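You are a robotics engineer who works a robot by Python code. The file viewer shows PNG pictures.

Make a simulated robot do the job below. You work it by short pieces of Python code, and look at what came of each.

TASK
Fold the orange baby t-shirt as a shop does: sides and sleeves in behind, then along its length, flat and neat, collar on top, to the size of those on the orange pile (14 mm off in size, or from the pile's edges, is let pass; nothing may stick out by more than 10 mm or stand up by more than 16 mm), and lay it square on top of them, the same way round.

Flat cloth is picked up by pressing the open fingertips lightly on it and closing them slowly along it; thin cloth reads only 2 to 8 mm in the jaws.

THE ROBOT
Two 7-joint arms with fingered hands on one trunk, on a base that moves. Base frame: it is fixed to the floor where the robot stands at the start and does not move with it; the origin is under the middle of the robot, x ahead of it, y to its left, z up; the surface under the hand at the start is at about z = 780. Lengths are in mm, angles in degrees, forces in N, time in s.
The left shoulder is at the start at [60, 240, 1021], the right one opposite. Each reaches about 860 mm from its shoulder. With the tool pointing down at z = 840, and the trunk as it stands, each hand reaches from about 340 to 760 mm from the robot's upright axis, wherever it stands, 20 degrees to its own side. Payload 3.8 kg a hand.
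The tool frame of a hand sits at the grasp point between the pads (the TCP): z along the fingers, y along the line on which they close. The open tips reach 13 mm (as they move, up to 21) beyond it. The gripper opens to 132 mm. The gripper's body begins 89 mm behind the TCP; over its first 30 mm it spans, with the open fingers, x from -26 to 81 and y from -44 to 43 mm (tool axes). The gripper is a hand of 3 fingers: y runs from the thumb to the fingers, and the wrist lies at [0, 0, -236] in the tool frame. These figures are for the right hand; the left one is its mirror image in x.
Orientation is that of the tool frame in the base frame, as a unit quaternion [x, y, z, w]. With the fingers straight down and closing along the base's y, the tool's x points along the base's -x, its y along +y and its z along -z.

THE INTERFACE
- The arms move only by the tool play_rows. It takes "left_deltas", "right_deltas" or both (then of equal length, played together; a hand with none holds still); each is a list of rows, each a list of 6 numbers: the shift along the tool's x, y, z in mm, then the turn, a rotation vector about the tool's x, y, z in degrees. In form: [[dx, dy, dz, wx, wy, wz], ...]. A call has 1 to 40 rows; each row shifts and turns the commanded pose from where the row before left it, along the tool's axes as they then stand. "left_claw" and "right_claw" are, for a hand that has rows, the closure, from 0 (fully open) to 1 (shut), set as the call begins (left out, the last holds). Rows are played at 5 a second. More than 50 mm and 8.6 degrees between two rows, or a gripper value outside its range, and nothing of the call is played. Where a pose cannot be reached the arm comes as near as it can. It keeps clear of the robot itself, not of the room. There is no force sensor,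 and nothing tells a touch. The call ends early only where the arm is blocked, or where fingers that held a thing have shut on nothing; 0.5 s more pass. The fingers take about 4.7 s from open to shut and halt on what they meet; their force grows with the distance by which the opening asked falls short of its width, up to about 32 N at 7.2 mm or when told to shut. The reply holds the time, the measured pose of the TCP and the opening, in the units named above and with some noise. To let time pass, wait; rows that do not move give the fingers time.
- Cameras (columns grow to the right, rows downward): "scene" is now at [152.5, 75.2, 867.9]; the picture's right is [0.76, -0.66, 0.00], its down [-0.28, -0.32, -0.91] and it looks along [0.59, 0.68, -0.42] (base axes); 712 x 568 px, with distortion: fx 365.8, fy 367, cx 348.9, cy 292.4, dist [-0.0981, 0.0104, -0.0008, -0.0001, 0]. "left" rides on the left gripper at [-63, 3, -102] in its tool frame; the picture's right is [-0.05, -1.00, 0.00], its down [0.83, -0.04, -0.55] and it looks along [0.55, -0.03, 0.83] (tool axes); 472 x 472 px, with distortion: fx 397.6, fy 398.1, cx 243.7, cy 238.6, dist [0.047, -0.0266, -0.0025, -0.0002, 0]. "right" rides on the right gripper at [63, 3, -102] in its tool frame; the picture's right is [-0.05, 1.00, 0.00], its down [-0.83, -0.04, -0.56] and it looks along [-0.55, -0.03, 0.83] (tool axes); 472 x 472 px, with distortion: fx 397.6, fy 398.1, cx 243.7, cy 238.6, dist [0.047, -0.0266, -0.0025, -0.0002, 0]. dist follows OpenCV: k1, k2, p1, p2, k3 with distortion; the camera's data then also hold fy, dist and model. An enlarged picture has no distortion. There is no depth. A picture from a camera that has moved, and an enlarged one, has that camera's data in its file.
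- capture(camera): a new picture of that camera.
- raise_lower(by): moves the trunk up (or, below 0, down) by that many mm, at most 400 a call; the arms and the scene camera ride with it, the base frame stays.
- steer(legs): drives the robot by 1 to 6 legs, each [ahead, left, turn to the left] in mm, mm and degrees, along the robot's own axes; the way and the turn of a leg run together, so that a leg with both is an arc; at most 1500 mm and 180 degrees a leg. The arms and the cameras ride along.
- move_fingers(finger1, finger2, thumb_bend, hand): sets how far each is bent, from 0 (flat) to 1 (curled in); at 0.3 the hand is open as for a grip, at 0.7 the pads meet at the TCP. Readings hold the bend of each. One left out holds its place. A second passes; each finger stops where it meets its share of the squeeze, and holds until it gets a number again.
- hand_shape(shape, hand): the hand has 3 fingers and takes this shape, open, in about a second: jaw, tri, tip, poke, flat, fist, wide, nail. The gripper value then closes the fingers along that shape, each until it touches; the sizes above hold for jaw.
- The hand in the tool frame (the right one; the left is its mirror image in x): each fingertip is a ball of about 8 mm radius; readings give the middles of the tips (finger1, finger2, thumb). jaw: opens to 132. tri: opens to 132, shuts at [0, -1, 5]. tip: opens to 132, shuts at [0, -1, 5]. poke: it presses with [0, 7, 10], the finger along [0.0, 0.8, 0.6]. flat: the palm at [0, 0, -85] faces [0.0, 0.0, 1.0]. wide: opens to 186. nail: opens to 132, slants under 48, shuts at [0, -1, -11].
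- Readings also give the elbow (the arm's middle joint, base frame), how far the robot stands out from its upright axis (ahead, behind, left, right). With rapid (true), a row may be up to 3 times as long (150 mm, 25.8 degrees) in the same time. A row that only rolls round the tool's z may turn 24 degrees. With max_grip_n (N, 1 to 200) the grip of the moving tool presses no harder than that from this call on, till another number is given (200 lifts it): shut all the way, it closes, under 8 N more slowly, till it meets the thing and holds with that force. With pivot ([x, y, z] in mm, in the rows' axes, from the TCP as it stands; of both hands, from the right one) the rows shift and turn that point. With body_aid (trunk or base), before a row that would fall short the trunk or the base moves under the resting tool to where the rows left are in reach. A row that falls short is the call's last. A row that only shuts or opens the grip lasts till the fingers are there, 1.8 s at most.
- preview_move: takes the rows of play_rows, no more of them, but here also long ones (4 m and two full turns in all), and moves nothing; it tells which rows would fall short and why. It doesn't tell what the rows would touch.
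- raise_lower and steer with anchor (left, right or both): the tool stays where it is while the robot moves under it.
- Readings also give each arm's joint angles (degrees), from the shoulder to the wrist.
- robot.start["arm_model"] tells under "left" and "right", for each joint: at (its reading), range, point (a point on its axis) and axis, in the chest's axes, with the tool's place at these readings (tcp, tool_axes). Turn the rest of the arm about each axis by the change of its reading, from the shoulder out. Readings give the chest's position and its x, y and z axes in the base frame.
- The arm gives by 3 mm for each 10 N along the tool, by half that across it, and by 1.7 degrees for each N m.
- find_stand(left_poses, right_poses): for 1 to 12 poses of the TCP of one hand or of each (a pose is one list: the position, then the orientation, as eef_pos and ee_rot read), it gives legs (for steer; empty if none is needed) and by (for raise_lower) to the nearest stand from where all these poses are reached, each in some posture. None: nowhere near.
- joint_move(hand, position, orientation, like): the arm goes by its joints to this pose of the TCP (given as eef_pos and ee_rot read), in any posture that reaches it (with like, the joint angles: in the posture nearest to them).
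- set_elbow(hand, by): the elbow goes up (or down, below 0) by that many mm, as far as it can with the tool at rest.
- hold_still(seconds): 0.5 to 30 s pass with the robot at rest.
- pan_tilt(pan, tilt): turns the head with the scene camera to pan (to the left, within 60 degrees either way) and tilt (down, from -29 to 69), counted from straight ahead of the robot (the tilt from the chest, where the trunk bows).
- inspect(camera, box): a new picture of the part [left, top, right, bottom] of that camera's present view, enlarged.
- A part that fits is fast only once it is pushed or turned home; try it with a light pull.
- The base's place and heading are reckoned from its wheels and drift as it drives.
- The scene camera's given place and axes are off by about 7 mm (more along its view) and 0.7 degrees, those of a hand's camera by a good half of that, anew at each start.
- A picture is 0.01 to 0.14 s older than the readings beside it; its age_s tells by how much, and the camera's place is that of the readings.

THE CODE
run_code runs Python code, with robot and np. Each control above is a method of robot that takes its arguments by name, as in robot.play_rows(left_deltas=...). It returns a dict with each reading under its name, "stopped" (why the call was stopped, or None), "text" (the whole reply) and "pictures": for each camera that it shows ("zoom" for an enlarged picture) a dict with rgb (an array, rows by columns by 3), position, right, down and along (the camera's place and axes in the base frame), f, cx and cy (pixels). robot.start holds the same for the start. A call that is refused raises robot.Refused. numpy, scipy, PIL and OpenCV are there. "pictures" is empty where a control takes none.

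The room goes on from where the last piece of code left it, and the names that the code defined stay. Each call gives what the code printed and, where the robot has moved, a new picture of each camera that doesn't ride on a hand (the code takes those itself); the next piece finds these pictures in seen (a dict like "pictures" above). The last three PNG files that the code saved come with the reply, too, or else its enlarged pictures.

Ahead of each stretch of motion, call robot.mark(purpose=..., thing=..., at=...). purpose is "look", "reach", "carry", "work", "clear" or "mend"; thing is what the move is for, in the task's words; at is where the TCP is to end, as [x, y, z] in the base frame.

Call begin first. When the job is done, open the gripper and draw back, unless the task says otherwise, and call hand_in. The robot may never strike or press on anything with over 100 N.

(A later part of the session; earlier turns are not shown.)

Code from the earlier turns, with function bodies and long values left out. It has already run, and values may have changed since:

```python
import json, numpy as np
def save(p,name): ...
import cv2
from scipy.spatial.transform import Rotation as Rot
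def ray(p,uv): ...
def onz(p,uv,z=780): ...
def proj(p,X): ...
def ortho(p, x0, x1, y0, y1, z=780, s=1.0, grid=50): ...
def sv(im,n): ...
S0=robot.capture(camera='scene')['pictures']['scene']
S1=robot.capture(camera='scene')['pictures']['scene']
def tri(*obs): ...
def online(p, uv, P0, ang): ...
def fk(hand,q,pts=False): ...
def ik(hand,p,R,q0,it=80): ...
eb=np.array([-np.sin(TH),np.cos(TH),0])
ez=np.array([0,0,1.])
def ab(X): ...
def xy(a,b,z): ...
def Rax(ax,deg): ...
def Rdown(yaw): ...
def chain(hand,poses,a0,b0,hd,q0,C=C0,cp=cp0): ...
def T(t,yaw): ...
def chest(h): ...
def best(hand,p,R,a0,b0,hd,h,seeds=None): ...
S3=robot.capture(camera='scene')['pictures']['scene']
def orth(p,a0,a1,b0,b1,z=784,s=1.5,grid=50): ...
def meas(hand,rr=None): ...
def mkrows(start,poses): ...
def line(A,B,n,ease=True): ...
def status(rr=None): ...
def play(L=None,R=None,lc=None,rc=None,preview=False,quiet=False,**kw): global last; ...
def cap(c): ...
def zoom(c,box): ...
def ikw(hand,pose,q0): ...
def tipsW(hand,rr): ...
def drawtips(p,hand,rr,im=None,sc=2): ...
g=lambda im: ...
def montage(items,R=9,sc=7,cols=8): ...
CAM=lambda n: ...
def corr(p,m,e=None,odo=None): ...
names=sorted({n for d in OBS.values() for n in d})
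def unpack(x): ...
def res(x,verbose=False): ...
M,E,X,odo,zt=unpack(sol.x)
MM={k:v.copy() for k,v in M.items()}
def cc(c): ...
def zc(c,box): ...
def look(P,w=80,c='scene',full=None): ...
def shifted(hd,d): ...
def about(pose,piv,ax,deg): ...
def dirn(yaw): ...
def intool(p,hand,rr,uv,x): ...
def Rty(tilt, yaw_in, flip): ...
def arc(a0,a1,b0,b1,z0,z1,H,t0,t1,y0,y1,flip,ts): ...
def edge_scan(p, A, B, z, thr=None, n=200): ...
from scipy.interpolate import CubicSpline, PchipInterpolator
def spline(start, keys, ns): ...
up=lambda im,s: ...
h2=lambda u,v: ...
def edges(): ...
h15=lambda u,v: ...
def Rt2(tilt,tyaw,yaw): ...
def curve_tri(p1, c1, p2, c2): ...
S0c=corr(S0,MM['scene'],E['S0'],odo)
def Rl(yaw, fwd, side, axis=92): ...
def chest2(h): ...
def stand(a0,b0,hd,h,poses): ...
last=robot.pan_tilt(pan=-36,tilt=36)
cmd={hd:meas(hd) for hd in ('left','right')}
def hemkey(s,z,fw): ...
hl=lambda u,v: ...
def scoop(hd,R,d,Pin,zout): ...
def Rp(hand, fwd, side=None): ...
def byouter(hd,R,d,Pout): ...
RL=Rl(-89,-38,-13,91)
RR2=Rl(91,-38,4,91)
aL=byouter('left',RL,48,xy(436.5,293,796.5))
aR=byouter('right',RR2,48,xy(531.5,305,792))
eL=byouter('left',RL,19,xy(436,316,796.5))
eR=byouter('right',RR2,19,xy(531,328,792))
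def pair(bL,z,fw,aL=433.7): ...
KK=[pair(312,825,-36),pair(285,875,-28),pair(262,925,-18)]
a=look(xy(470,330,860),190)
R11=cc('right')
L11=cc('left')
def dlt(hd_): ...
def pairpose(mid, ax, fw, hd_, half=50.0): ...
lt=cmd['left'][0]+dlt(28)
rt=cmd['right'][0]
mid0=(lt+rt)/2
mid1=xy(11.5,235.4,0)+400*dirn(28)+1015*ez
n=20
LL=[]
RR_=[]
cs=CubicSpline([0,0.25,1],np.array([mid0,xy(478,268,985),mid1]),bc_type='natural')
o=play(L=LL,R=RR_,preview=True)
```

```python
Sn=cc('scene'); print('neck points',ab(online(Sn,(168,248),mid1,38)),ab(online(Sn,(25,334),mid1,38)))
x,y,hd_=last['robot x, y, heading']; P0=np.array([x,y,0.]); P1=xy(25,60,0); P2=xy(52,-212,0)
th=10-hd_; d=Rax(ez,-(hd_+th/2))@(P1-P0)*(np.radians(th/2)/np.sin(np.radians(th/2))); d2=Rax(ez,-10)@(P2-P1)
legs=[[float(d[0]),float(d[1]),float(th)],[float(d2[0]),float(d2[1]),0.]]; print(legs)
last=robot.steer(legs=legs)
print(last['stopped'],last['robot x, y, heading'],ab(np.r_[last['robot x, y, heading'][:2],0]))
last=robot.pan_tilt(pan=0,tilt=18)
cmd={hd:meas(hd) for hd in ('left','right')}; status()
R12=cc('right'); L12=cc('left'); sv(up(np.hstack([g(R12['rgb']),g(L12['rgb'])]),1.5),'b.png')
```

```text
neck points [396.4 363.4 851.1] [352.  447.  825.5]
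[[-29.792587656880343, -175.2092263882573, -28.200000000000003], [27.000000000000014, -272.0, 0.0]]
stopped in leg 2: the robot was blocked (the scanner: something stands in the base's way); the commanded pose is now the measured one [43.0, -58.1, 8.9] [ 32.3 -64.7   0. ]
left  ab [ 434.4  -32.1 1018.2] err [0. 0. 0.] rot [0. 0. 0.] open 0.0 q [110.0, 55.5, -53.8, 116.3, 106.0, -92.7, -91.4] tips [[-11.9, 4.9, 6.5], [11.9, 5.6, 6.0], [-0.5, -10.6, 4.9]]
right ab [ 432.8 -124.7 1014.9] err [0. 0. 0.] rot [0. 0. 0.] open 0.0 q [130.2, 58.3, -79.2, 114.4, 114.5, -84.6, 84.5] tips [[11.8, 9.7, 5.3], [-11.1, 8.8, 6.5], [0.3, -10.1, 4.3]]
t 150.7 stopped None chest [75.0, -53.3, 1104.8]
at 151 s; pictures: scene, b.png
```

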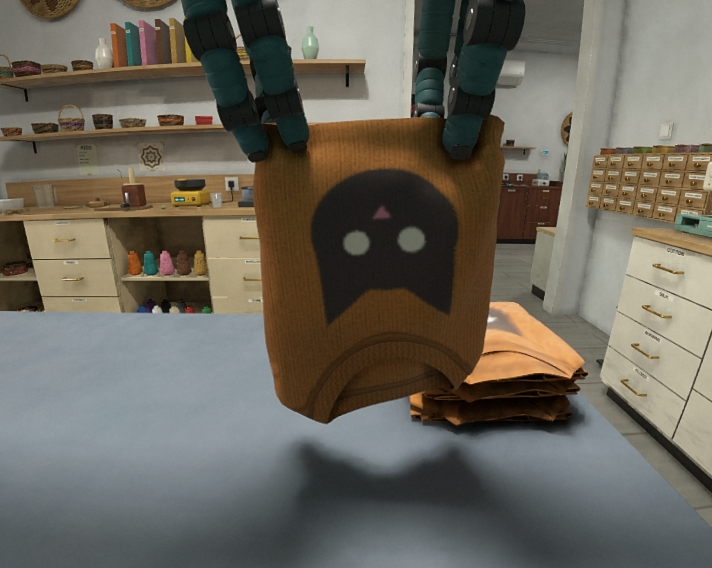

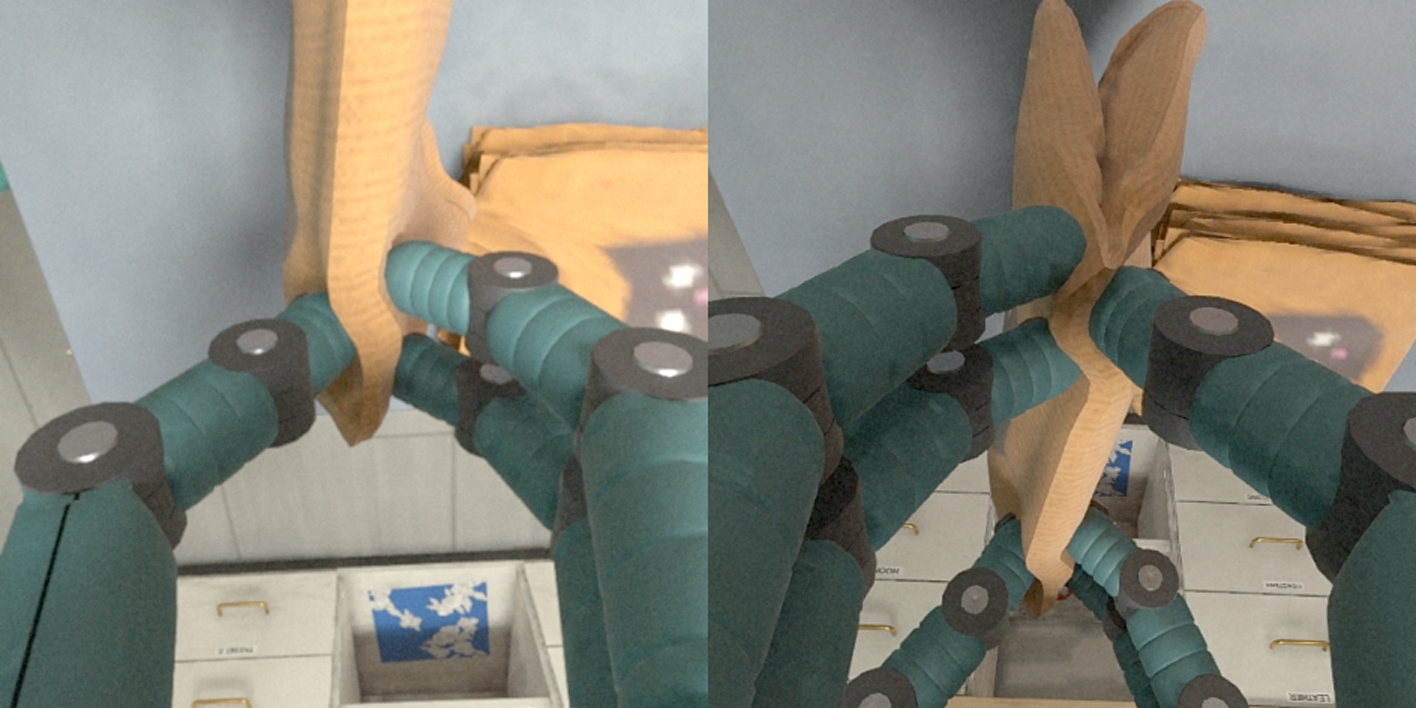

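```python
print(last['text'])
S1c=corr(S1,MM['scene'],E['S1'],odo)
for z in (700,600,400,200): print('S1 leg',z,ab(onz(S1c,[(578,560),(711,512),(672,566)],z)).ravel())
for z in (700,400,200): print('S0 leg',z,ab(onz(S0c,[(165,400),(210,520),(225,565),(305,443)],z)).ravel())
sv(np.hstack([up(g(S1['rgb'][440:568,480:712]),3),up(g(S3['rgb'][440:568,0:232]),3)]),'a.png')
sv(up(g(S0['rgb'][320:568,140:480]),2.5),'b.png')
# where could both hands lay the fold at the far edge?
def pl_(aa,z,fw): 
    l,r_=pairpose(xy(aa,-207,z),0,fw,0); return [('left',)+l,('right',)+r_]
o=robot.find_stand(left_poses=[[float(v) for v in np.r_[p[0][1],Rot.from_matrix(p[0][2]).as_quat()]] for p in (pl_(450,990,0),pl_(615,865,18))],right_poses=[[float(v) for v in np.r_[p[1][1],Rot.from_matrix(p[1][2]).as_quat()]] for p in (pl_(450,990,0),pl_(615,865,18))])
print(o['text'])
```

```text
t: 150.7
left_eef_pos: [433.4, 43.8, 1018.2]
left_ee_rot: [0.756, -0.645, 0.086, 0.075]
left_opening: 0.0
left_shape: jaw
left_bend: [0.71, 0.71, 0.69]
left_fingertips: [[-11.9, 4.9, 6.5], [11.9, 5.6, 6.0], [-0.5, -10.6, 4.9]]
left_joint angles: [110.0, 55.5, -53.8, 116.3, 106.0, -92.7, -91.4]
left_elbow: [344.9, 371.0, 1160.1]
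right_eef_pos: [447.9, -47.6, 1014.9]
right_ee_rot: [0.65, 0.759, 0.021, -0.028]
right_opening: 0.0
right_shape: jaw
right_bend: [0.68, 0.69, 0.7]
right_fingertips: [[11.8, 9.7, 5.3], [-11.1, 8.8, 6.5], [0.3, -10.1, 4.3]]
right_joint angles: [130.2, 58.3, -79.2, 114.4, 114.5, -84.6, 84.5]
right_elbow: [442.0, -362.0, 1245.8]
trunk travel left (down, up): [-404.0, 78.0]
robot x, y, heading: [43.0, -58.1, 8.9]
stands out: [460.0, 280.0, 450.0, 430.0]
chest position: [75.0, -53.3, 1104.8]
chest axes: [[0.9067, 0.1454, -0.3959], [-0.1583, 0.9874, 0.0], [0.3909, 0.0627, 0.9183]]
head pan, tilt: [0.1, 18.0]
S1 leg 700 [ 248.  -178.5  700.   239.9 -279.2  700.   226.2 -223.3  700. ]
S1 leg 600 [ 288.5 -254.2  600.   276.1 -407.9  600.   255.2 -322.6  600. ]
S1 leg 400 [ 369.4 -405.6  400.   348.5 -665.2  400.   313.2 -521.2  400. ]
S1 leg 200 [ 450.3 -557.   200.   421.  -922.6  200.   371.1 -719.8  200. ]
S0 leg 700 [221.3 273.8 700.  191.9 168.5 700.  183.5 143.6 700.  260.7 167.5 700. ]
S0 leg 400 [335.8 651.3 400.  258.2 373.5 400.  236.2 308.1 400.  439.6 371.  400. ]
S0 leg 200 [412.1 903.  200.  302.4 510.3 200.  271.3 417.7 200.  559.  506.7 200. ]
legs: [[450.0, -525.0, 0.0], [0.0, 0.0, 60.0]]
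by: 0.0
at 151 s; pictures: scene, a.png, b.png
```

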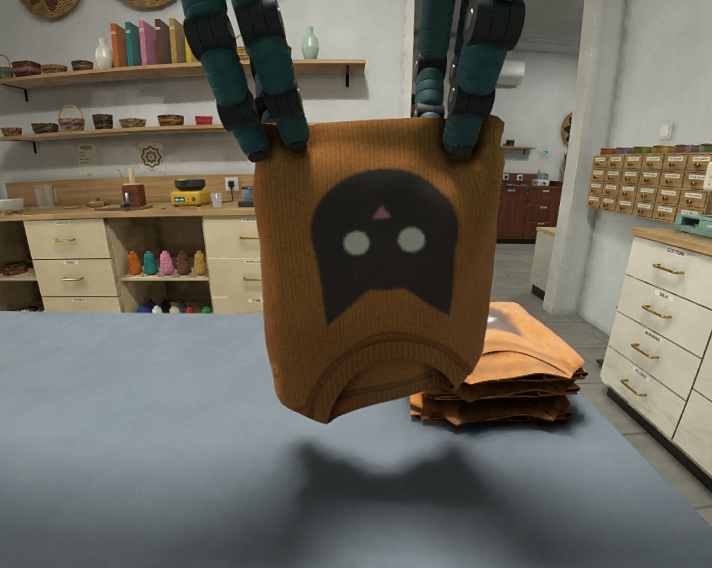

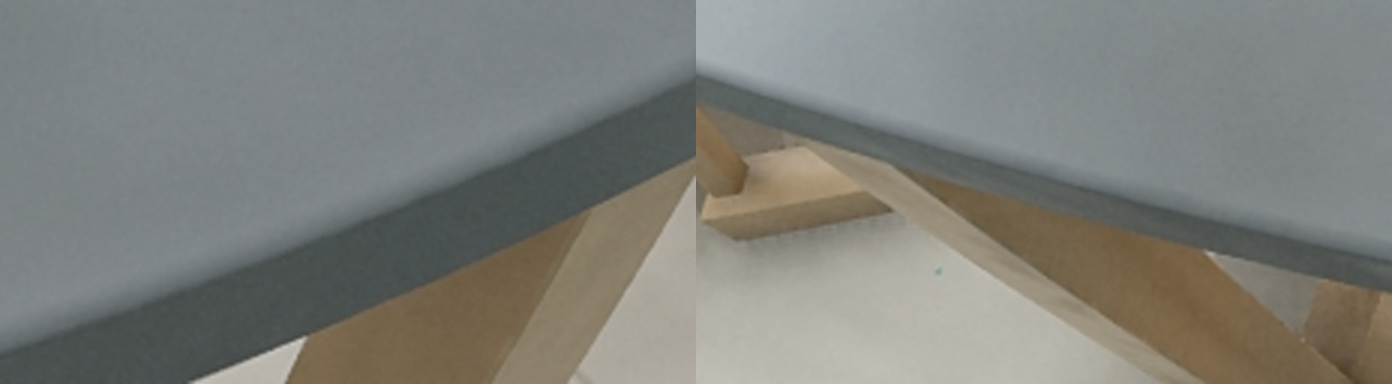

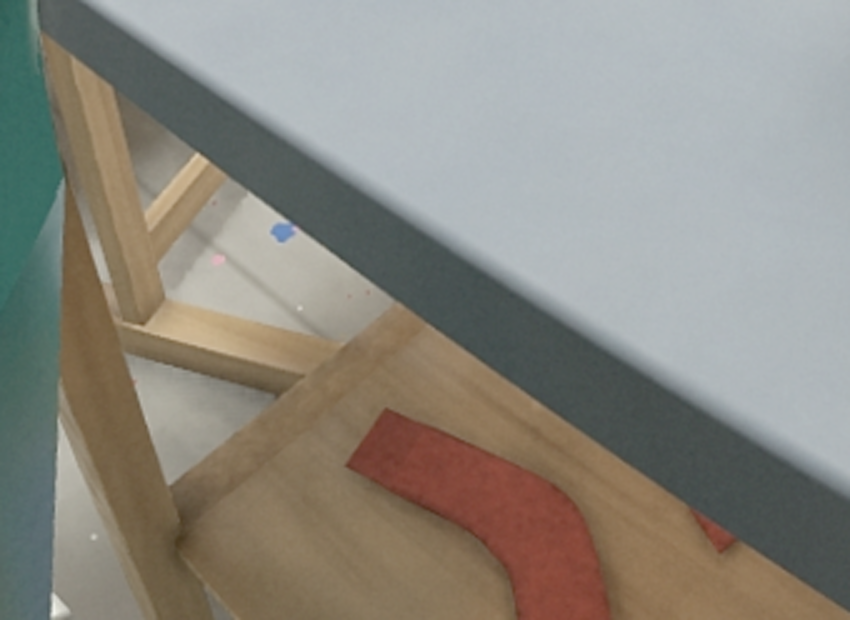

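```python
def pl2(aa,z,fw,sl=-13,sr=4):
    l=(xy(aa,-207+46.6,z+3),Rl(-180,fw,sl,0)); r_=(xy(aa,-207-46.6,z),Rl(0,fw,sr,0)); return [('left',)+l,('right',)+r_]
for a0,b0,hd in ((32,-65,-1),(32,-55,-7),(50,-45,-7),(5,-207,0),(-10,-207,0),(5,-170,0)):
  for h_ in (-40,10,50,90):
    s=f'{a0} {b0} {hd} h{h_}: '
    for tl,aa,z in ((5,610,880),(12,612,875),(18,615,870)):
        s+=f' t{tl} '+str(stand(a0,b0,hd,max(h_,0),pl2(aa,z+max(0,-h_),tl)))
    s+=' start '+str(stand(a0,b0,hd,max(h_,0),pl2(440,1000+max(0,-h_),0)))
    print(s)
for a0,b0,hd in ((472,-600,59),(400,-600,50),(350,-590,40),(300,-580,35)):
    s=f'{a0} {b0} {hd}: '
    for tl,aa,z in ((18,615,870),(30,618,865),(40,620,860)): s+=f' t{tl} '+str(stand(a0,b0,hd,90,pl2(aa,z,tl)))
    print(s+' start '+str(stand(a0,b0,hd,90,pl2(440,1000,0))))
```

```text
32 -65 -1 h-40:  t5 [20.1 17.2] t12 [14.  12.5] t18 [-19.1   7.8] start [18.5  8.9]
32 -65 -1 h10:  t5 [24.4 21.8] t12 [18.4 17.1] t18 [10.6 12.3] start [23.5 15.1]
32 -65 -1 h50:  t5 [27.4 25.5] t12 [21.  20.4] t18 [-10.1  15.2] start [28.1 21. ]
32 -65 -1 h90:  t5 [30.1 28.6] t12 [23.2 23.1] t18 [-17.9  17.4] start [32.4 22.4]
32 -55 -7 h-40:  t5 [21.6 16.5] t12 [16.5 11.1] t18 [10.8  5.1] start [18.8 10.1]
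32 -55 -7 h10:  t5 [25.9 20.9] t12 [20.7 15.5] t18 [15.1  9.7] start [23.8 16. ]
32 -55 -7 h50:  t5 [29.  24.3] t12 [23.4 18.5] t18 [17.3 12.1] start [28.6 21.6]
32 -55 -7 h90:  t5 [31.7 27.1] t12 [25.7 20.9] t18 [18.9 13.8] start [32.9 26.6]
50 -45 -7 h-40:  t5 [22.6 17.1] t12 [17.9 12.3] t18 [12.9  7.2] start [19.1  9.7]
50 -45 -7 h10:  t5 [26.8 21.7] t12 [22.  16.7] t18 [17.  11.7] start [24.1 15.7]
50 -45 -7 h50:  t5 [29.9 25.2] t12 [24.8 19.9] t18 [19.3 14.4] start [28.9 21.4]
50 -45 -7 h90:  t5 [32.7 28.2] t12 [27.1 22.5] t18 [21.1 16.5] start [33.2 23.6]
5 -207 0 h-40:  t5 [18.6 16.4] t12 [12.6 10.4] t18 [5.9 2.5] start [16.7 12.8]
5 -207 0 h10:  t5 [22.9 20.8] t12 [16.8 15. ] t18 [10.3  7.8] start [22.1 18.3]
5 -207 0 h50:  t5 [26.  23.9] t12 [19.4 17.6] t18 [12.5  9.4] start [27.  23.4]
5 -207 0 h90:  t5 [28.7 26.5] t12 [21.7 19.7] t18 [13.9 -9.7] start [31.4 27.9]
-10 -207 0 h-40:  t5 [17.6 15.4] t12 [10.9  8.3] t18 [  1.6 -13.7] start [16.4 12.6]
-10 -207 0 h10:  t5 [21.9 19.7] t12 [15.3 13.1] t18 [  7.5 -13.9] start [21.7 18. ]
-10 -207 0 h50:  t5 [24.9 22.8] t12 [17.8 15.6] t18 [ -2.6 -11.8] start [26.5 23. ]
-10 -207 0 h90:  t5 [27.5 25.3] t12 [20.  17.3] t18 [-11.4 -20.3] start [30.9 27.5]
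5 -170 0 h-40:  t5 [18.8 16.7] t12 [12.5 11.1] t18 [4.8 4.3] start [17.3 12.1]
5 -170 0 h10:  t5 [23.  21.1] t12 [16.8 15.5] t18 [9.7 9.1] start [22.6 17.7]
5 -170 0 h50:  t5 [26.1 24.3] t12 [19.3 18.3] t18 [11.5 11.2] start [27.4 23. ]
5 -170 0 h90:  t5 [28.7 27. ] t12 [21.5 20.5] t18 [-7.  12.3] start [31.7 27.7]
472 -600 59:  t18 [ 0. 19.] t30 [ 0.  30.1] t40 [-10.9  32.4] start [0.  5.5]
400 -600 50:  t18 [ 0.9 37. ] t30 [ 0.  42.3] t40 [-13.5  44.7] start [ 4.4 13.9]
350 -590 40:  t18 [ 5.3 39.7] t30 [ 0.2 38.7] t40 [-8.4 35.6] start [ 8.6 22.7]
300 -580 35:  t18 [ 5.8 36.4] t30 [ 0.  33.5] t40 [-13.6  29.3] start [14.  29.3]
at 151 s; pictures: none, as the robot has not moved
```

```python
zs=zc('scene',[395,285,595,445]); sv(g(zs['rgb']),'a.png')
zh=zc('scene',[245,100,645,440]); 
R12=cc('right'); L12=cc('left')
PP=[n for n in names if n[0]=='P']
im=g(zs['rgb']).copy()
for n in PP:
    u_,v_=proj(zs,X[n])[0]; cv2.circle(im,(int(u_),int(v_)),3,(0,0,255),-1); cv2.putText(im,n[1:],(int(u_)+4,int(v_)),0,0.4,(0,0,255),1)
sv(im,'a.png')
ims=[]
for p in (R12,L12):
    im=up(g(p['rgb']),1.5)
    for n in PP:
        u_,v_=(proj(p,X[n])[0]+.5)*1.5-.5; cv2.circle(im,(int(u_),int(v_)),2,(0,0,255),-1); cv2.putText(im,n[1:],(int(u_)+4,int(v_)),0,0.4,(0,0,255),1)
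    ims.append(im)
sv(np.hstack(ims),'b.png')
sv(g(zc('scene',[235,230,515,454])['rgb']),'c.png')
```

```text
at 151 s; pictures: a.png, b.png, c.png
```

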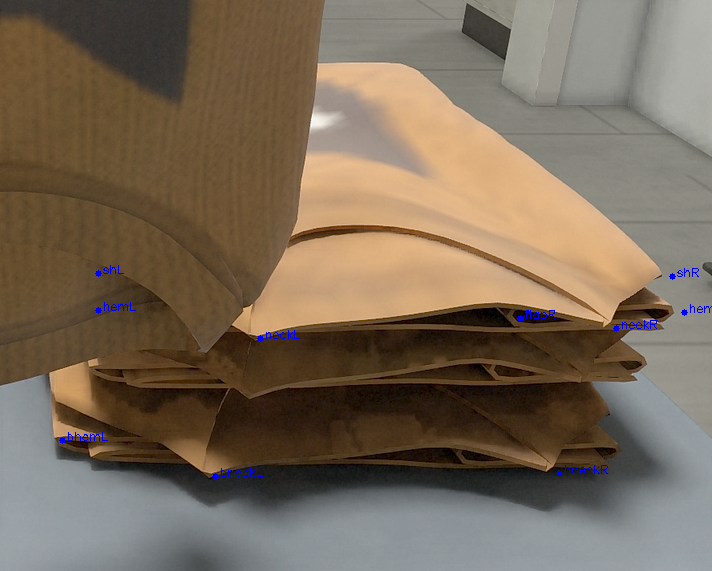

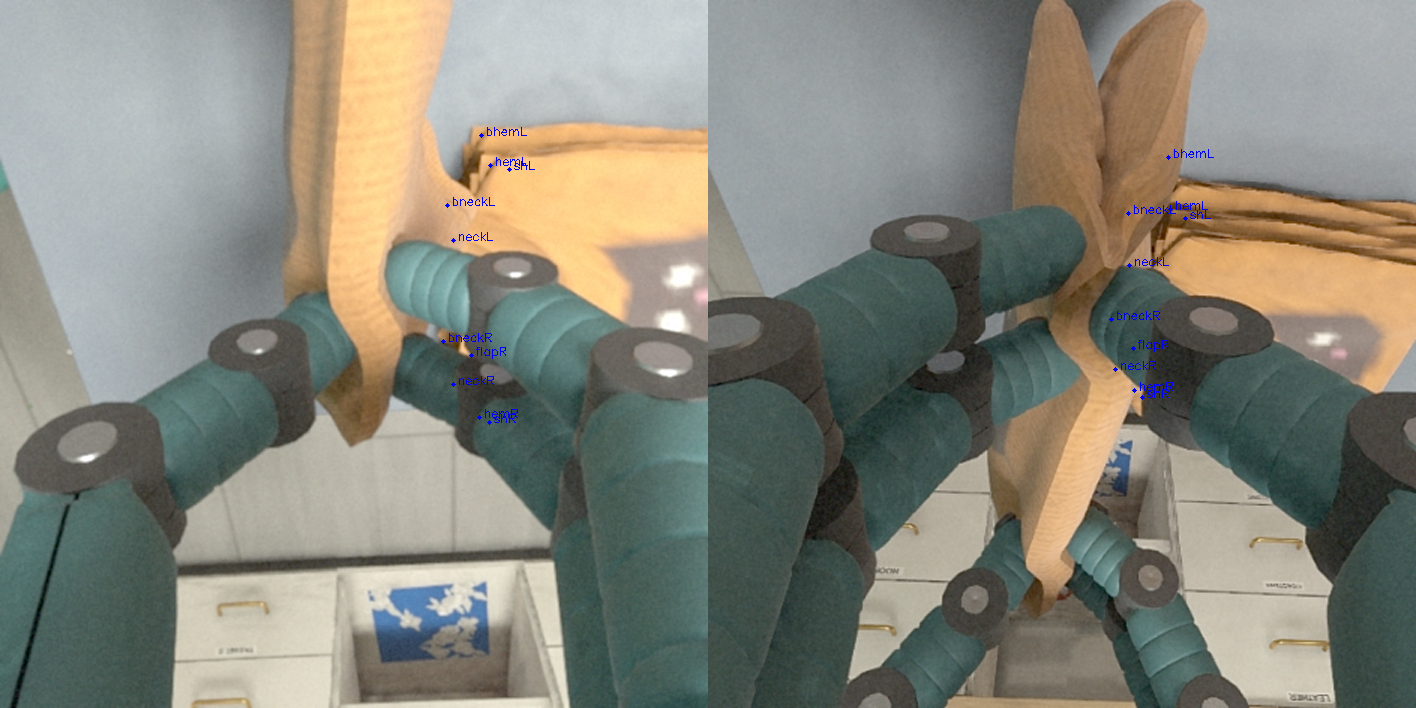

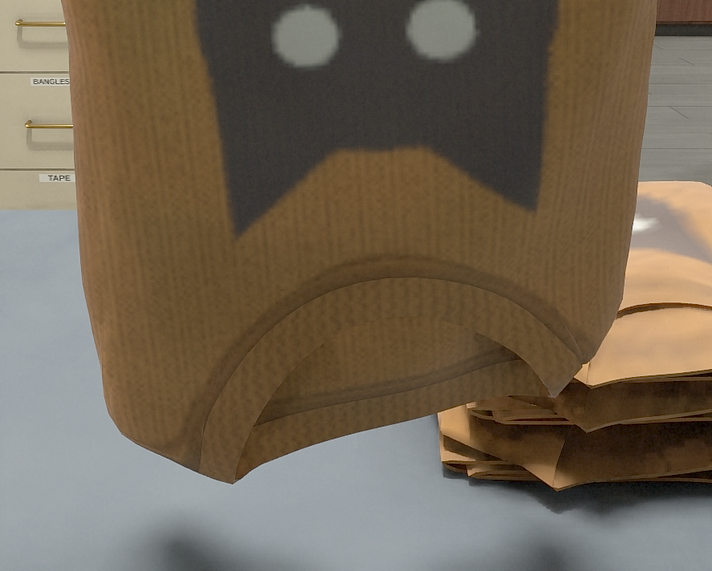

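```python
def pp(aa,bb,z,fw,ax=0): return pairpose(xy(aa,bb,z),ax,fw,0)
def ppath(keys,ns):
    K=[pp(*k) for k in keys]
    return spline(cmd['left'],[k[0] for k in K],ns),spline(cmd['right'],[k[1] for k in K],ns)
robot.mark(purpose='carry',thing='folded t-shirt onto the orange pile',at=list(xy(612,-246,872)))
LL,RR_=ppath([(418,-150,1005,0),(405,-196,975,0),(405,-196,958,0)],[5,4,3])
o=play(L=LL,R=RR_,preview=True)
if 'every row is in reach' in o['text']:
    play(L=LL,R=RR_)
    R12=cc('right'); L12=cc('left'); sv(up(np.hstack([g(R12['rgb']),g(L12['rgb'])]),1.5),'b.png')
    a=look(xy(450,-200,865),190); sv(g(a['rgb']),'a.png')
```

```text
every row is in reach
left fingertips at the last pose, as now bent (base frame): [[419.0, -71.0, 953.0], [423.0, -94.0, 958.0], [437.0, -80.0, 956.0]]
right fingertips at the last pose, as now bent (base frame): [[449.0, -158.0, 953.0], [452.0, -182.0, 951.0], [432.0, -173.0, 953.0]]
left  ab [ 405.  -152.9  961.4] err [ 0.  -0.1  0.4] rot [-0.   0.2  0.1] open 0.0 q [112.7, 34.9, -63.5, 110.3, 94.7, -86.3, -78.5] tips [[-11.9, 4.9, 6.5], [11.9, 5.6, 6.0], [-0.5, -10.6, 4.9]]
right ab [ 405.6 -246.1  957.9] err [ 0.6 -0.1 -0.1] rot [-0.   0.1 -0.3] open 0.0 q [119.5, 81.1, -80.3, 131.3, 108.3, -80.8, 74.8] tips [[11.8, 9.7, 5.3], [-11.1, 8.8, 6.5], [0.3, -10.1, 4.3]]
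t 153.5 stopped None chest [74.5, -53.3, 1106.0]
at 154 s; pictures: scene, b.png, a.png
```

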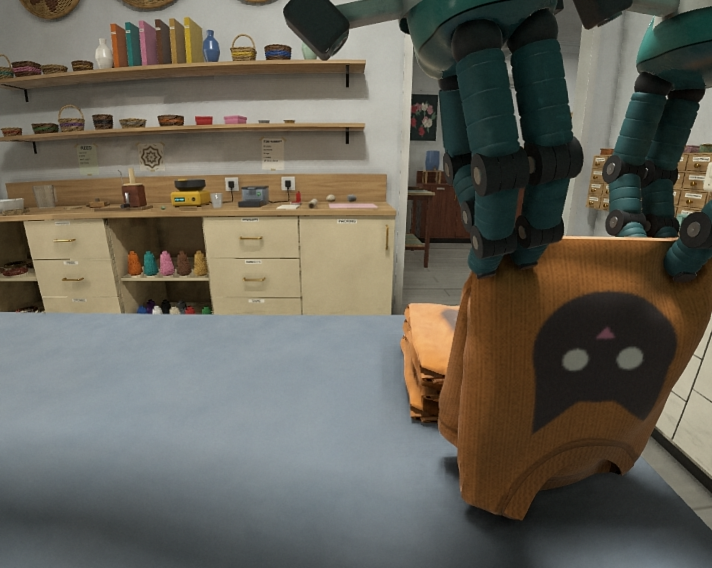

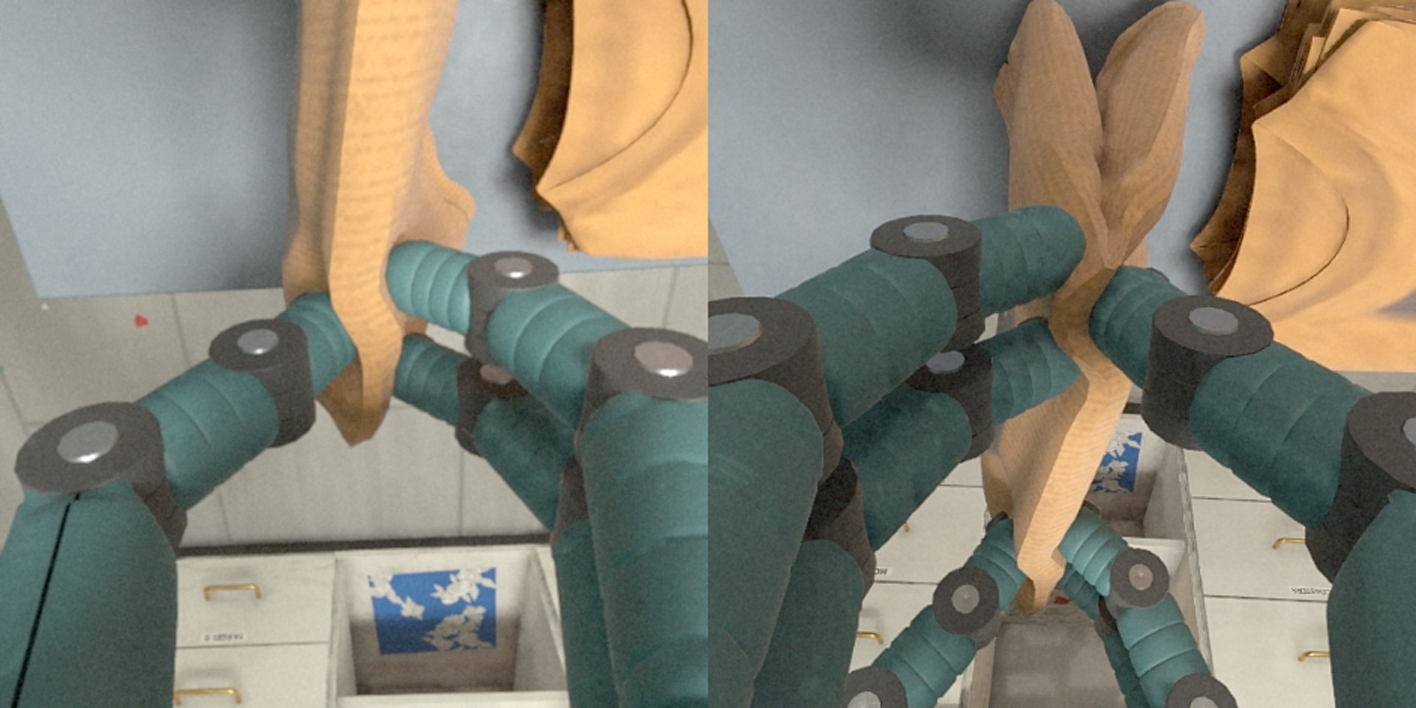

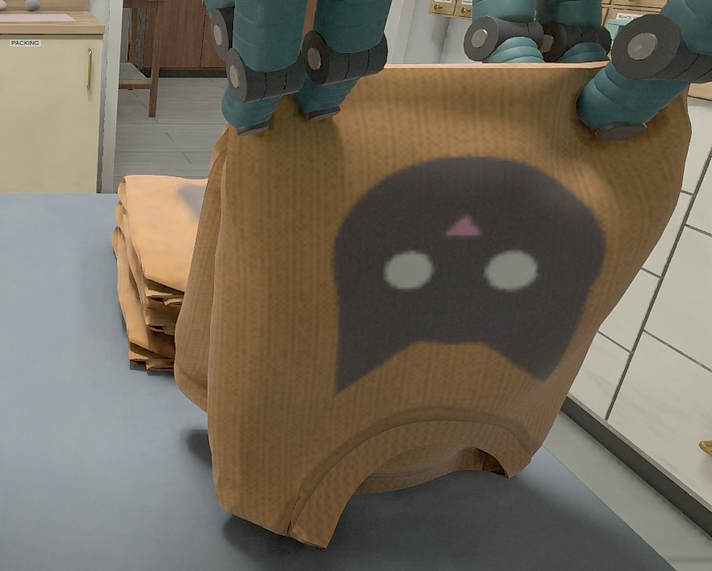

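```python
print('R: neckR',ab(onz(R12,h15(537,187),832))[0],'shR',ab(onz(R12,h15(578,249),833))[0],'bneckR',ab(onz(R12,h15(512,151),790))[0],' hem corner',ab(onz(R12,h15(473,207),825))[0])
print('L: neckL',ab(onz(L12,hl(1254,123),832))[0],'bneckL',ab(onz(L12,hl(1240,57),791))[0],'bneckR',ab(onz(L12,hl(1190,245),793))[0],'shL',ab(onz(L12,hl(1353,22),835))[0])
LL,RR_=ppath([(445,-196,957,1),(492,-196,955,4)],[4,5])
play(L=LL,R=RR_)
R12=cc('right'); L12=cc('left'); sv(up(np.hstack([g(R12['rgb']),g(L12['rgb'])]),1.5),'b.png')
a=look(xy(480,-200,865),150); sv(g(a['rgb']),'a.png')
```

```text
R: neckR [ 466.9 -247.9  832. ] shR [ 485.5 -273.7  833. ] bneckR [ 465.4 -242.6  790. ]  hem corner [ 443.6 -256.3  825. ]
L: neckL [ 469.8 -174.3  832. ] bneckL [ 469.9 -167.6  791. ] bneckR [ 467.7 -256.2  793. ] shL [ 490.3 -139.8  835. ]
left  ab [ 492.2 -152.7  958. ] err [0.2 0.1 0. ] rot [-0.  -0.1  0.1] open 0.0 q [111.6, 32.9, -62.8, 89.6, 97.3, -89.0, -98.0] tips [[-11.9, 4.9, 6.5], [11.9, 5.6, 6.0], [-0.5, -10.6, 4.9]]
right ab [ 492.6 -245.2  955.4] err [0.6 0.8 0.4] rot [-0.2  0.1 -0.1] open 0.0 q [118.7, 71.8, -82.8, 108.5, 110.3, -85.2, 60.7] tips [[11.8, 9.7, 5.3], [-11.1, 8.8, 6.5], [0.3, -10.1, 4.3]]
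t 156.7 stopped None chest [75.3, -53.2, 1104.3]
at 157 s; pictures: scene, b.png, a.png
```

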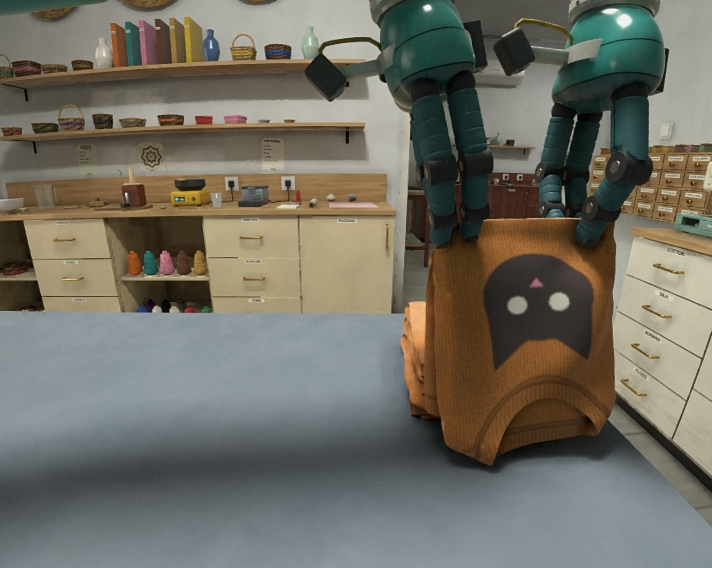

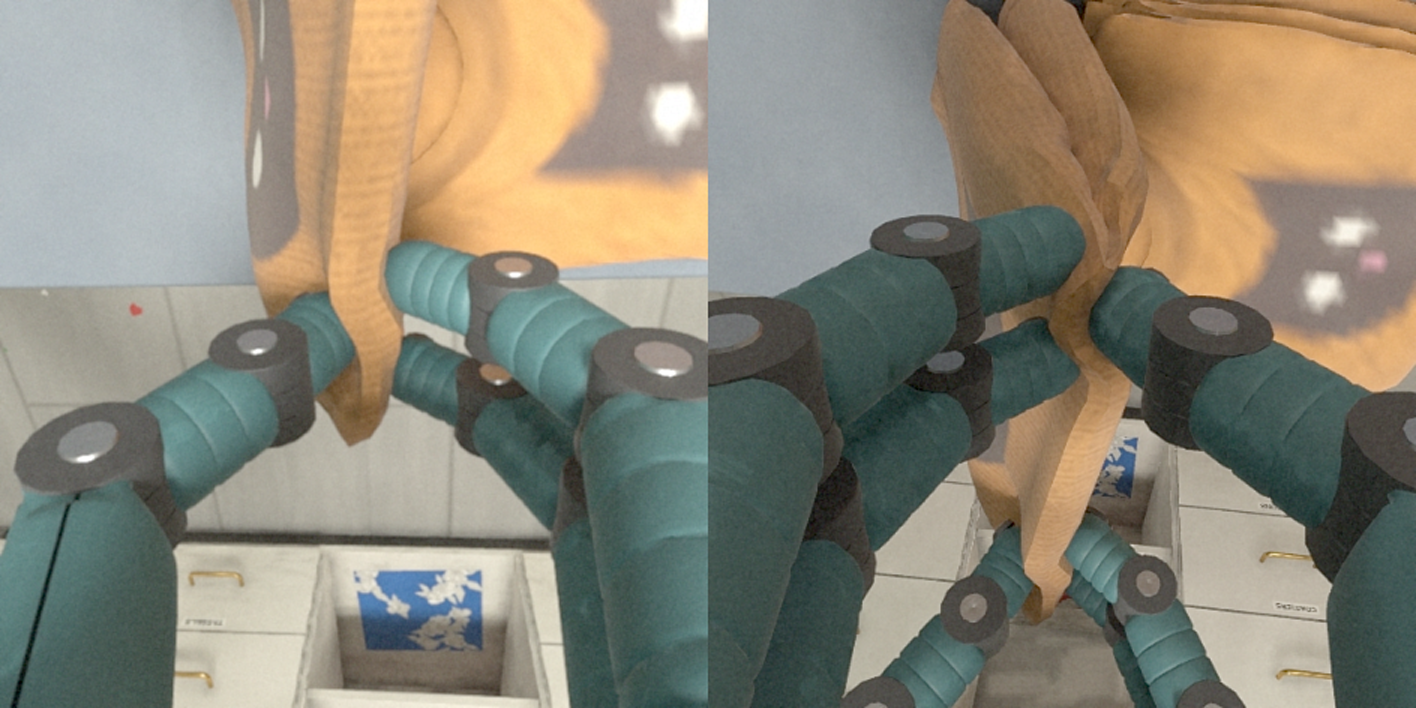

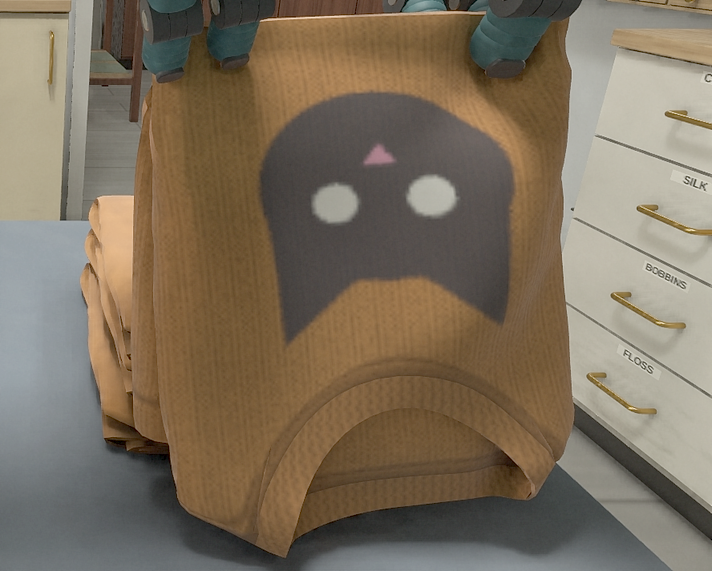

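```python
def pp(aa,bb,z,fw,ax=0):
    l,r_=pairpose(xy(aa,bb,z),ax,fw,0); return (l[0]-eb*2,l[1]),r_
LL,RR_=ppath([(540,-197,942,8),(575,-198,917,10),(596,-198,893,12)],[4,4,3])
o=play(L=LL,R=RR_,preview=True)
if 'every row is in reach' in o['text']:
    play(L=LL,R=RR_)
    R12=cc('right'); L12=cc('left'); sv(up(np.hstack([g(R12['rgb']),g(L12['rgb'])]),1.5),'b.png')
    a=look(xy(520,-205,850),130); sv(g(a['rgb']),'a.png')
```

```text
every row is in reach
left fingertips at the last pose, as now bent (base frame): [[606.0, -42.0, 889.0], [610.0, -65.0, 894.0], [624.0, -51.0, 889.0]]
right fingertips at the last pose, as now bent (base frame): [[636.0, -127.0, 886.0], [639.0, -151.0, 885.0], [619.0, -142.0, 890.0]]
left  ab [ 595.6 -156.8  895.8] err [-0.4 -0.  -0.2] rot [ 0.1 -0.2 -0.1] open 0.0 q [111.1, 18.0, -64.6, 44.8, 98.5, -92.3, -130.0] tips [[-11.9, 4.9, 6.5], [11.9, 5.6, 6.0], [-0.1, -10.5, 3.2]]
right ab [ 595.1 -247.6  893. ] err [-0.9  0.4  0. ] rot [-0.  -0.1 -0.2] open 0.0 q [112.6, 53.7, -86.1, 71.6, 111.4, -89.9, 39.6] tips [[11.8, 9.7, 5.3], [-11.1, 8.8, 6.5], [0.3, -10.1, 4.3]]
t 159.4 stopped None chest [75.1, -53.3, 1104.4]
at 162 s; pictures: scene, b.png, a.png
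```

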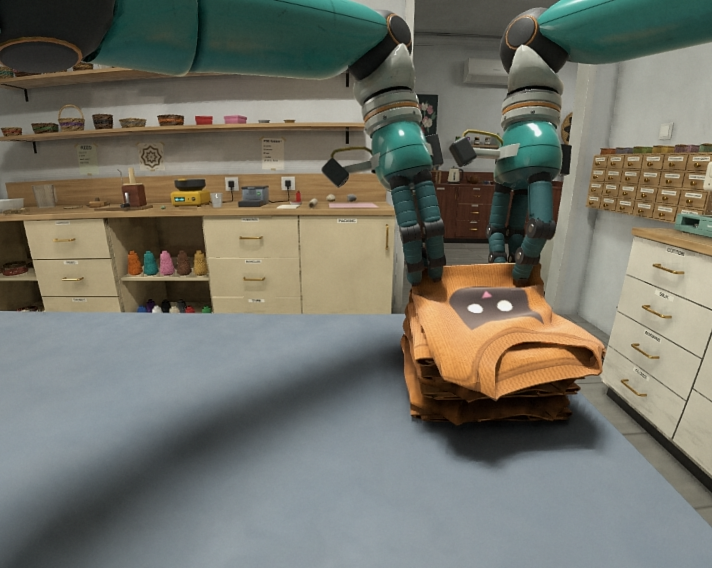

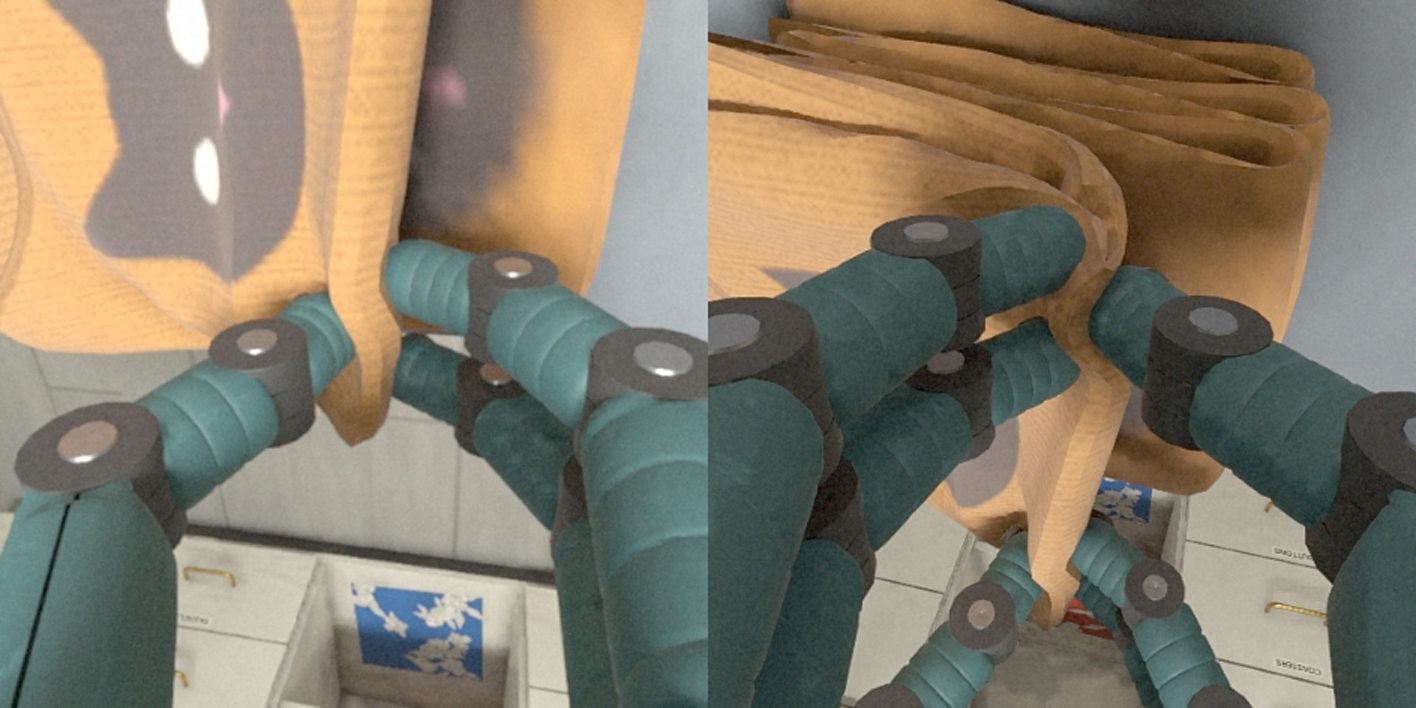

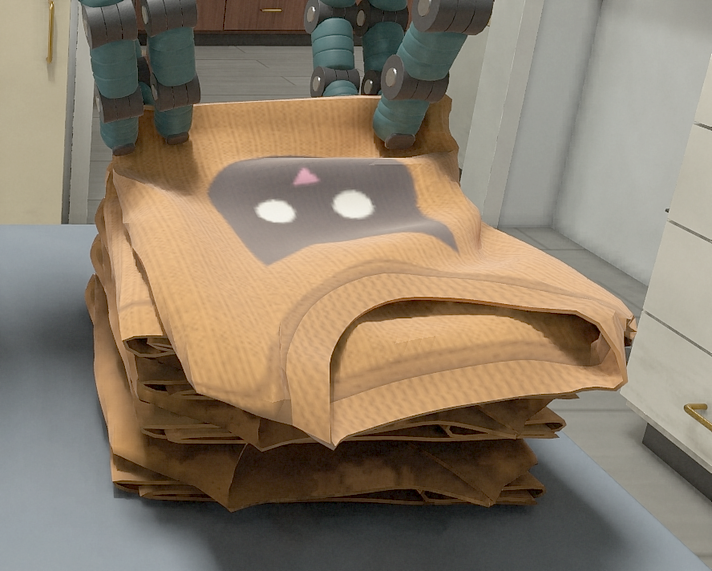

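```python
for z in (835,840,845,850): print(z,'neckL',ab(onz(a,(333,448),z))[0],'shL',ab(onz(a,(197,393),z))[0],'neckR',ab(onz(a,(618,388),z+10))[0],'hemL',ab(onz(a,(122,339),z))[0])
print('pile neckL mid',ab(onz(a,(260,450),811))[0],'bneckL',ab(onz(a,(232,511),789))[0],'bhemL',ab(onz(a,(114,486),786))[0])
print('eyes',ab(tri((a,(276,211)),(R12,h15(186,22)))[0]),ab(tri((a,(353,204)),(R12,h15(207,170)))[0]),'nose',ab(tri((a,(305,177)),(R12,h15(222,100)))[0]))
for fw in (12,15,18,21):
    LL,RR_=ppath([(612,-198,876,(12+fw)/2),(622,-198,864,fw)],[3,3]); print(fw); o=play(L=LL,R=RR_,preview=True)
```

```text
835 neckL [ 439. -174.  835.] shL [ 467.6 -142.9  835. ] neckR [ 453.3 -262.6  845. ] hemL [ 501.9 -125.8  835. ]
840 neckL [ 432.  -170.5  840. ] shL [ 459.6 -140.5  840. ] neckR [ 445.3 -255.8  850. ] hemL [ 492.8 -123.9  840. ]
845 neckL [ 425. -167.  845.] shL [ 451.7 -138.   845. ] neckR [ 437.4 -249.1  855. ] hemL [ 483.8 -121.9  845. ]
850 neckL [ 417.9 -163.5  850. ] shL [ 443.8 -135.5  850. ] neckR [ 429.4 -242.4  860. ] hemL [ 474.8 -120.   850. ]
pile neckL mid [ 471.8 -166.6  811. ] bneckL [ 469.6 -158.9  789. ] bhemL [ 486.6 -123.1  786. ]
eyes [ 547.8 -189.7  864.5] [ 547.8 -219.3  866.9] nose [ 557.9 -203.5  874.6]
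12
every row is in reach
left fingertips at the last pose, as now bent (base frame): [[632.0, -37.0, 859.0], [636.0, -60.0, 865.0], [650.0, -46.0, 861.0]]
right fingertips at the last pose, as now bent (base frame): [[662.0, -122.0, 857.0], [665.0, -146.0, 856.0], [645.0, -138.0, 861.0]]
15
left hand would fall short: row 5, 6 (row 5: the arm is stretched; short by 4.0 mm and 0.0 degrees; the last pose is in reach with the trunk moved by -50.0 mm; with body_aid the robot looks for a place from which the rows are in reach)
left fingertips at the last pose, as now bent (base frame): [[632.0, -37.0, 860.0], [636.0, -60.0, 865.0], [650.0, -46.0, 860.0]]
right fingertips at the last pose, as now bent (base frame): [[661.0, -123.0, 857.0], [664.0, -146.0, 855.0], [645.0, -138.0, 862.0]]
18
left hand would fall short: row 4, 5, 6 (row 4: the arm is stretched; short by 5.0 mm and 1.0 degrees; the last pose is in reach with the trunk moved by -100.0 mm; with body_aid the robot looks for a place from which the rows are in reach)
left fingertips at the last pose, as now bent (base frame): [[632.0, -37.0, 860.0], [636.0, -60.0, 866.0], [649.0, -46.0, 860.0]]
right fingertips at the last pose, as now bent (base frame): [[661.0, -123.0, 856.0], [664.0, -146.0, 855.0], [644.0, -138.0, 862.0]]
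21
left hand would fall short: row 3, 4, 5, 6 (row 3: the arm is stretched; short by 3.0 mm and 1.0 degrees; no clear posture reaches the last pose from here; it does with the base 100.0 mm ahead and 0.0 to the left; it does with the tool turned by [5.0, -29.0, 7.0] degrees about the base axes; with body_aid the robot looks for a place from which the rows are in reach)
left fingertips at the last pose, as now bent (base frame): [[631.0, -37.0, 861.0], [635.0, -60.0, 866.0], [649.0, -47.0, 859.0]]
right fingertips at the last pose, as now bent (base frame): [[660.0, -123.0, 856.0], [664.0, -146.0, 855.0], [644.0, -138.0, 863.0]]
at 164 s; pictures: scene
```

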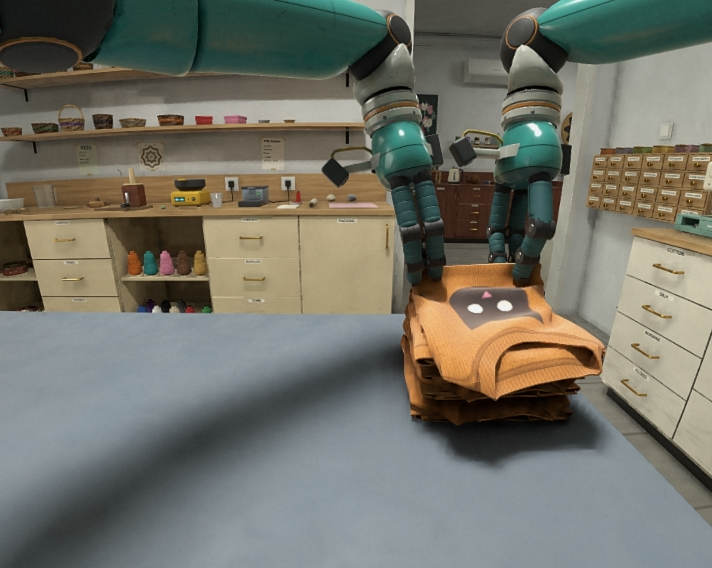

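```python
LL,RR_=ppath([(611,-199,880,12),(622,-199,866,12)],[3,3])
play(L=LL,R=RR_)
R12=cc('right'); L12=cc('left'); sv(up(np.hstack([g(R12['rgb']),g(L12['rgb'])]),1.5),'b.png')
a=look(xy(520,-205,845),120); sv(g(a['rgb']),'a.png')
```

```text
left  ab [ 621.2 -158.   870. ] err [-0.8 -0.2  1. ] rot [-0.1 -0.2 -0.1] open 0.0 q [113.0, 8.6, -65.0, 22.1, 97.1, -91.9, -143.5] tips [[-11.9, 4.9, 6.5], [11.9, 5.6, 6.0], [-0.1, -10.5, 3.2]]
right ab [ 621.3 -248.7  866.8] err [-0.7  0.3  0.8] rot [-0.  -0.1 -0.2] open 0.0 q [110.2, 48.3, -86.1, 61.0, 109.9, -89.7, 34.0] tips [[11.8, 9.7, 5.3], [-11.1, 8.8, 6.5], [0.3, -10.1, 4.3]]
t 165.7 stopped None chest [74.6, -53.3, 1104.6]
at 168 s; pictures: scene, b.png, a.png
```

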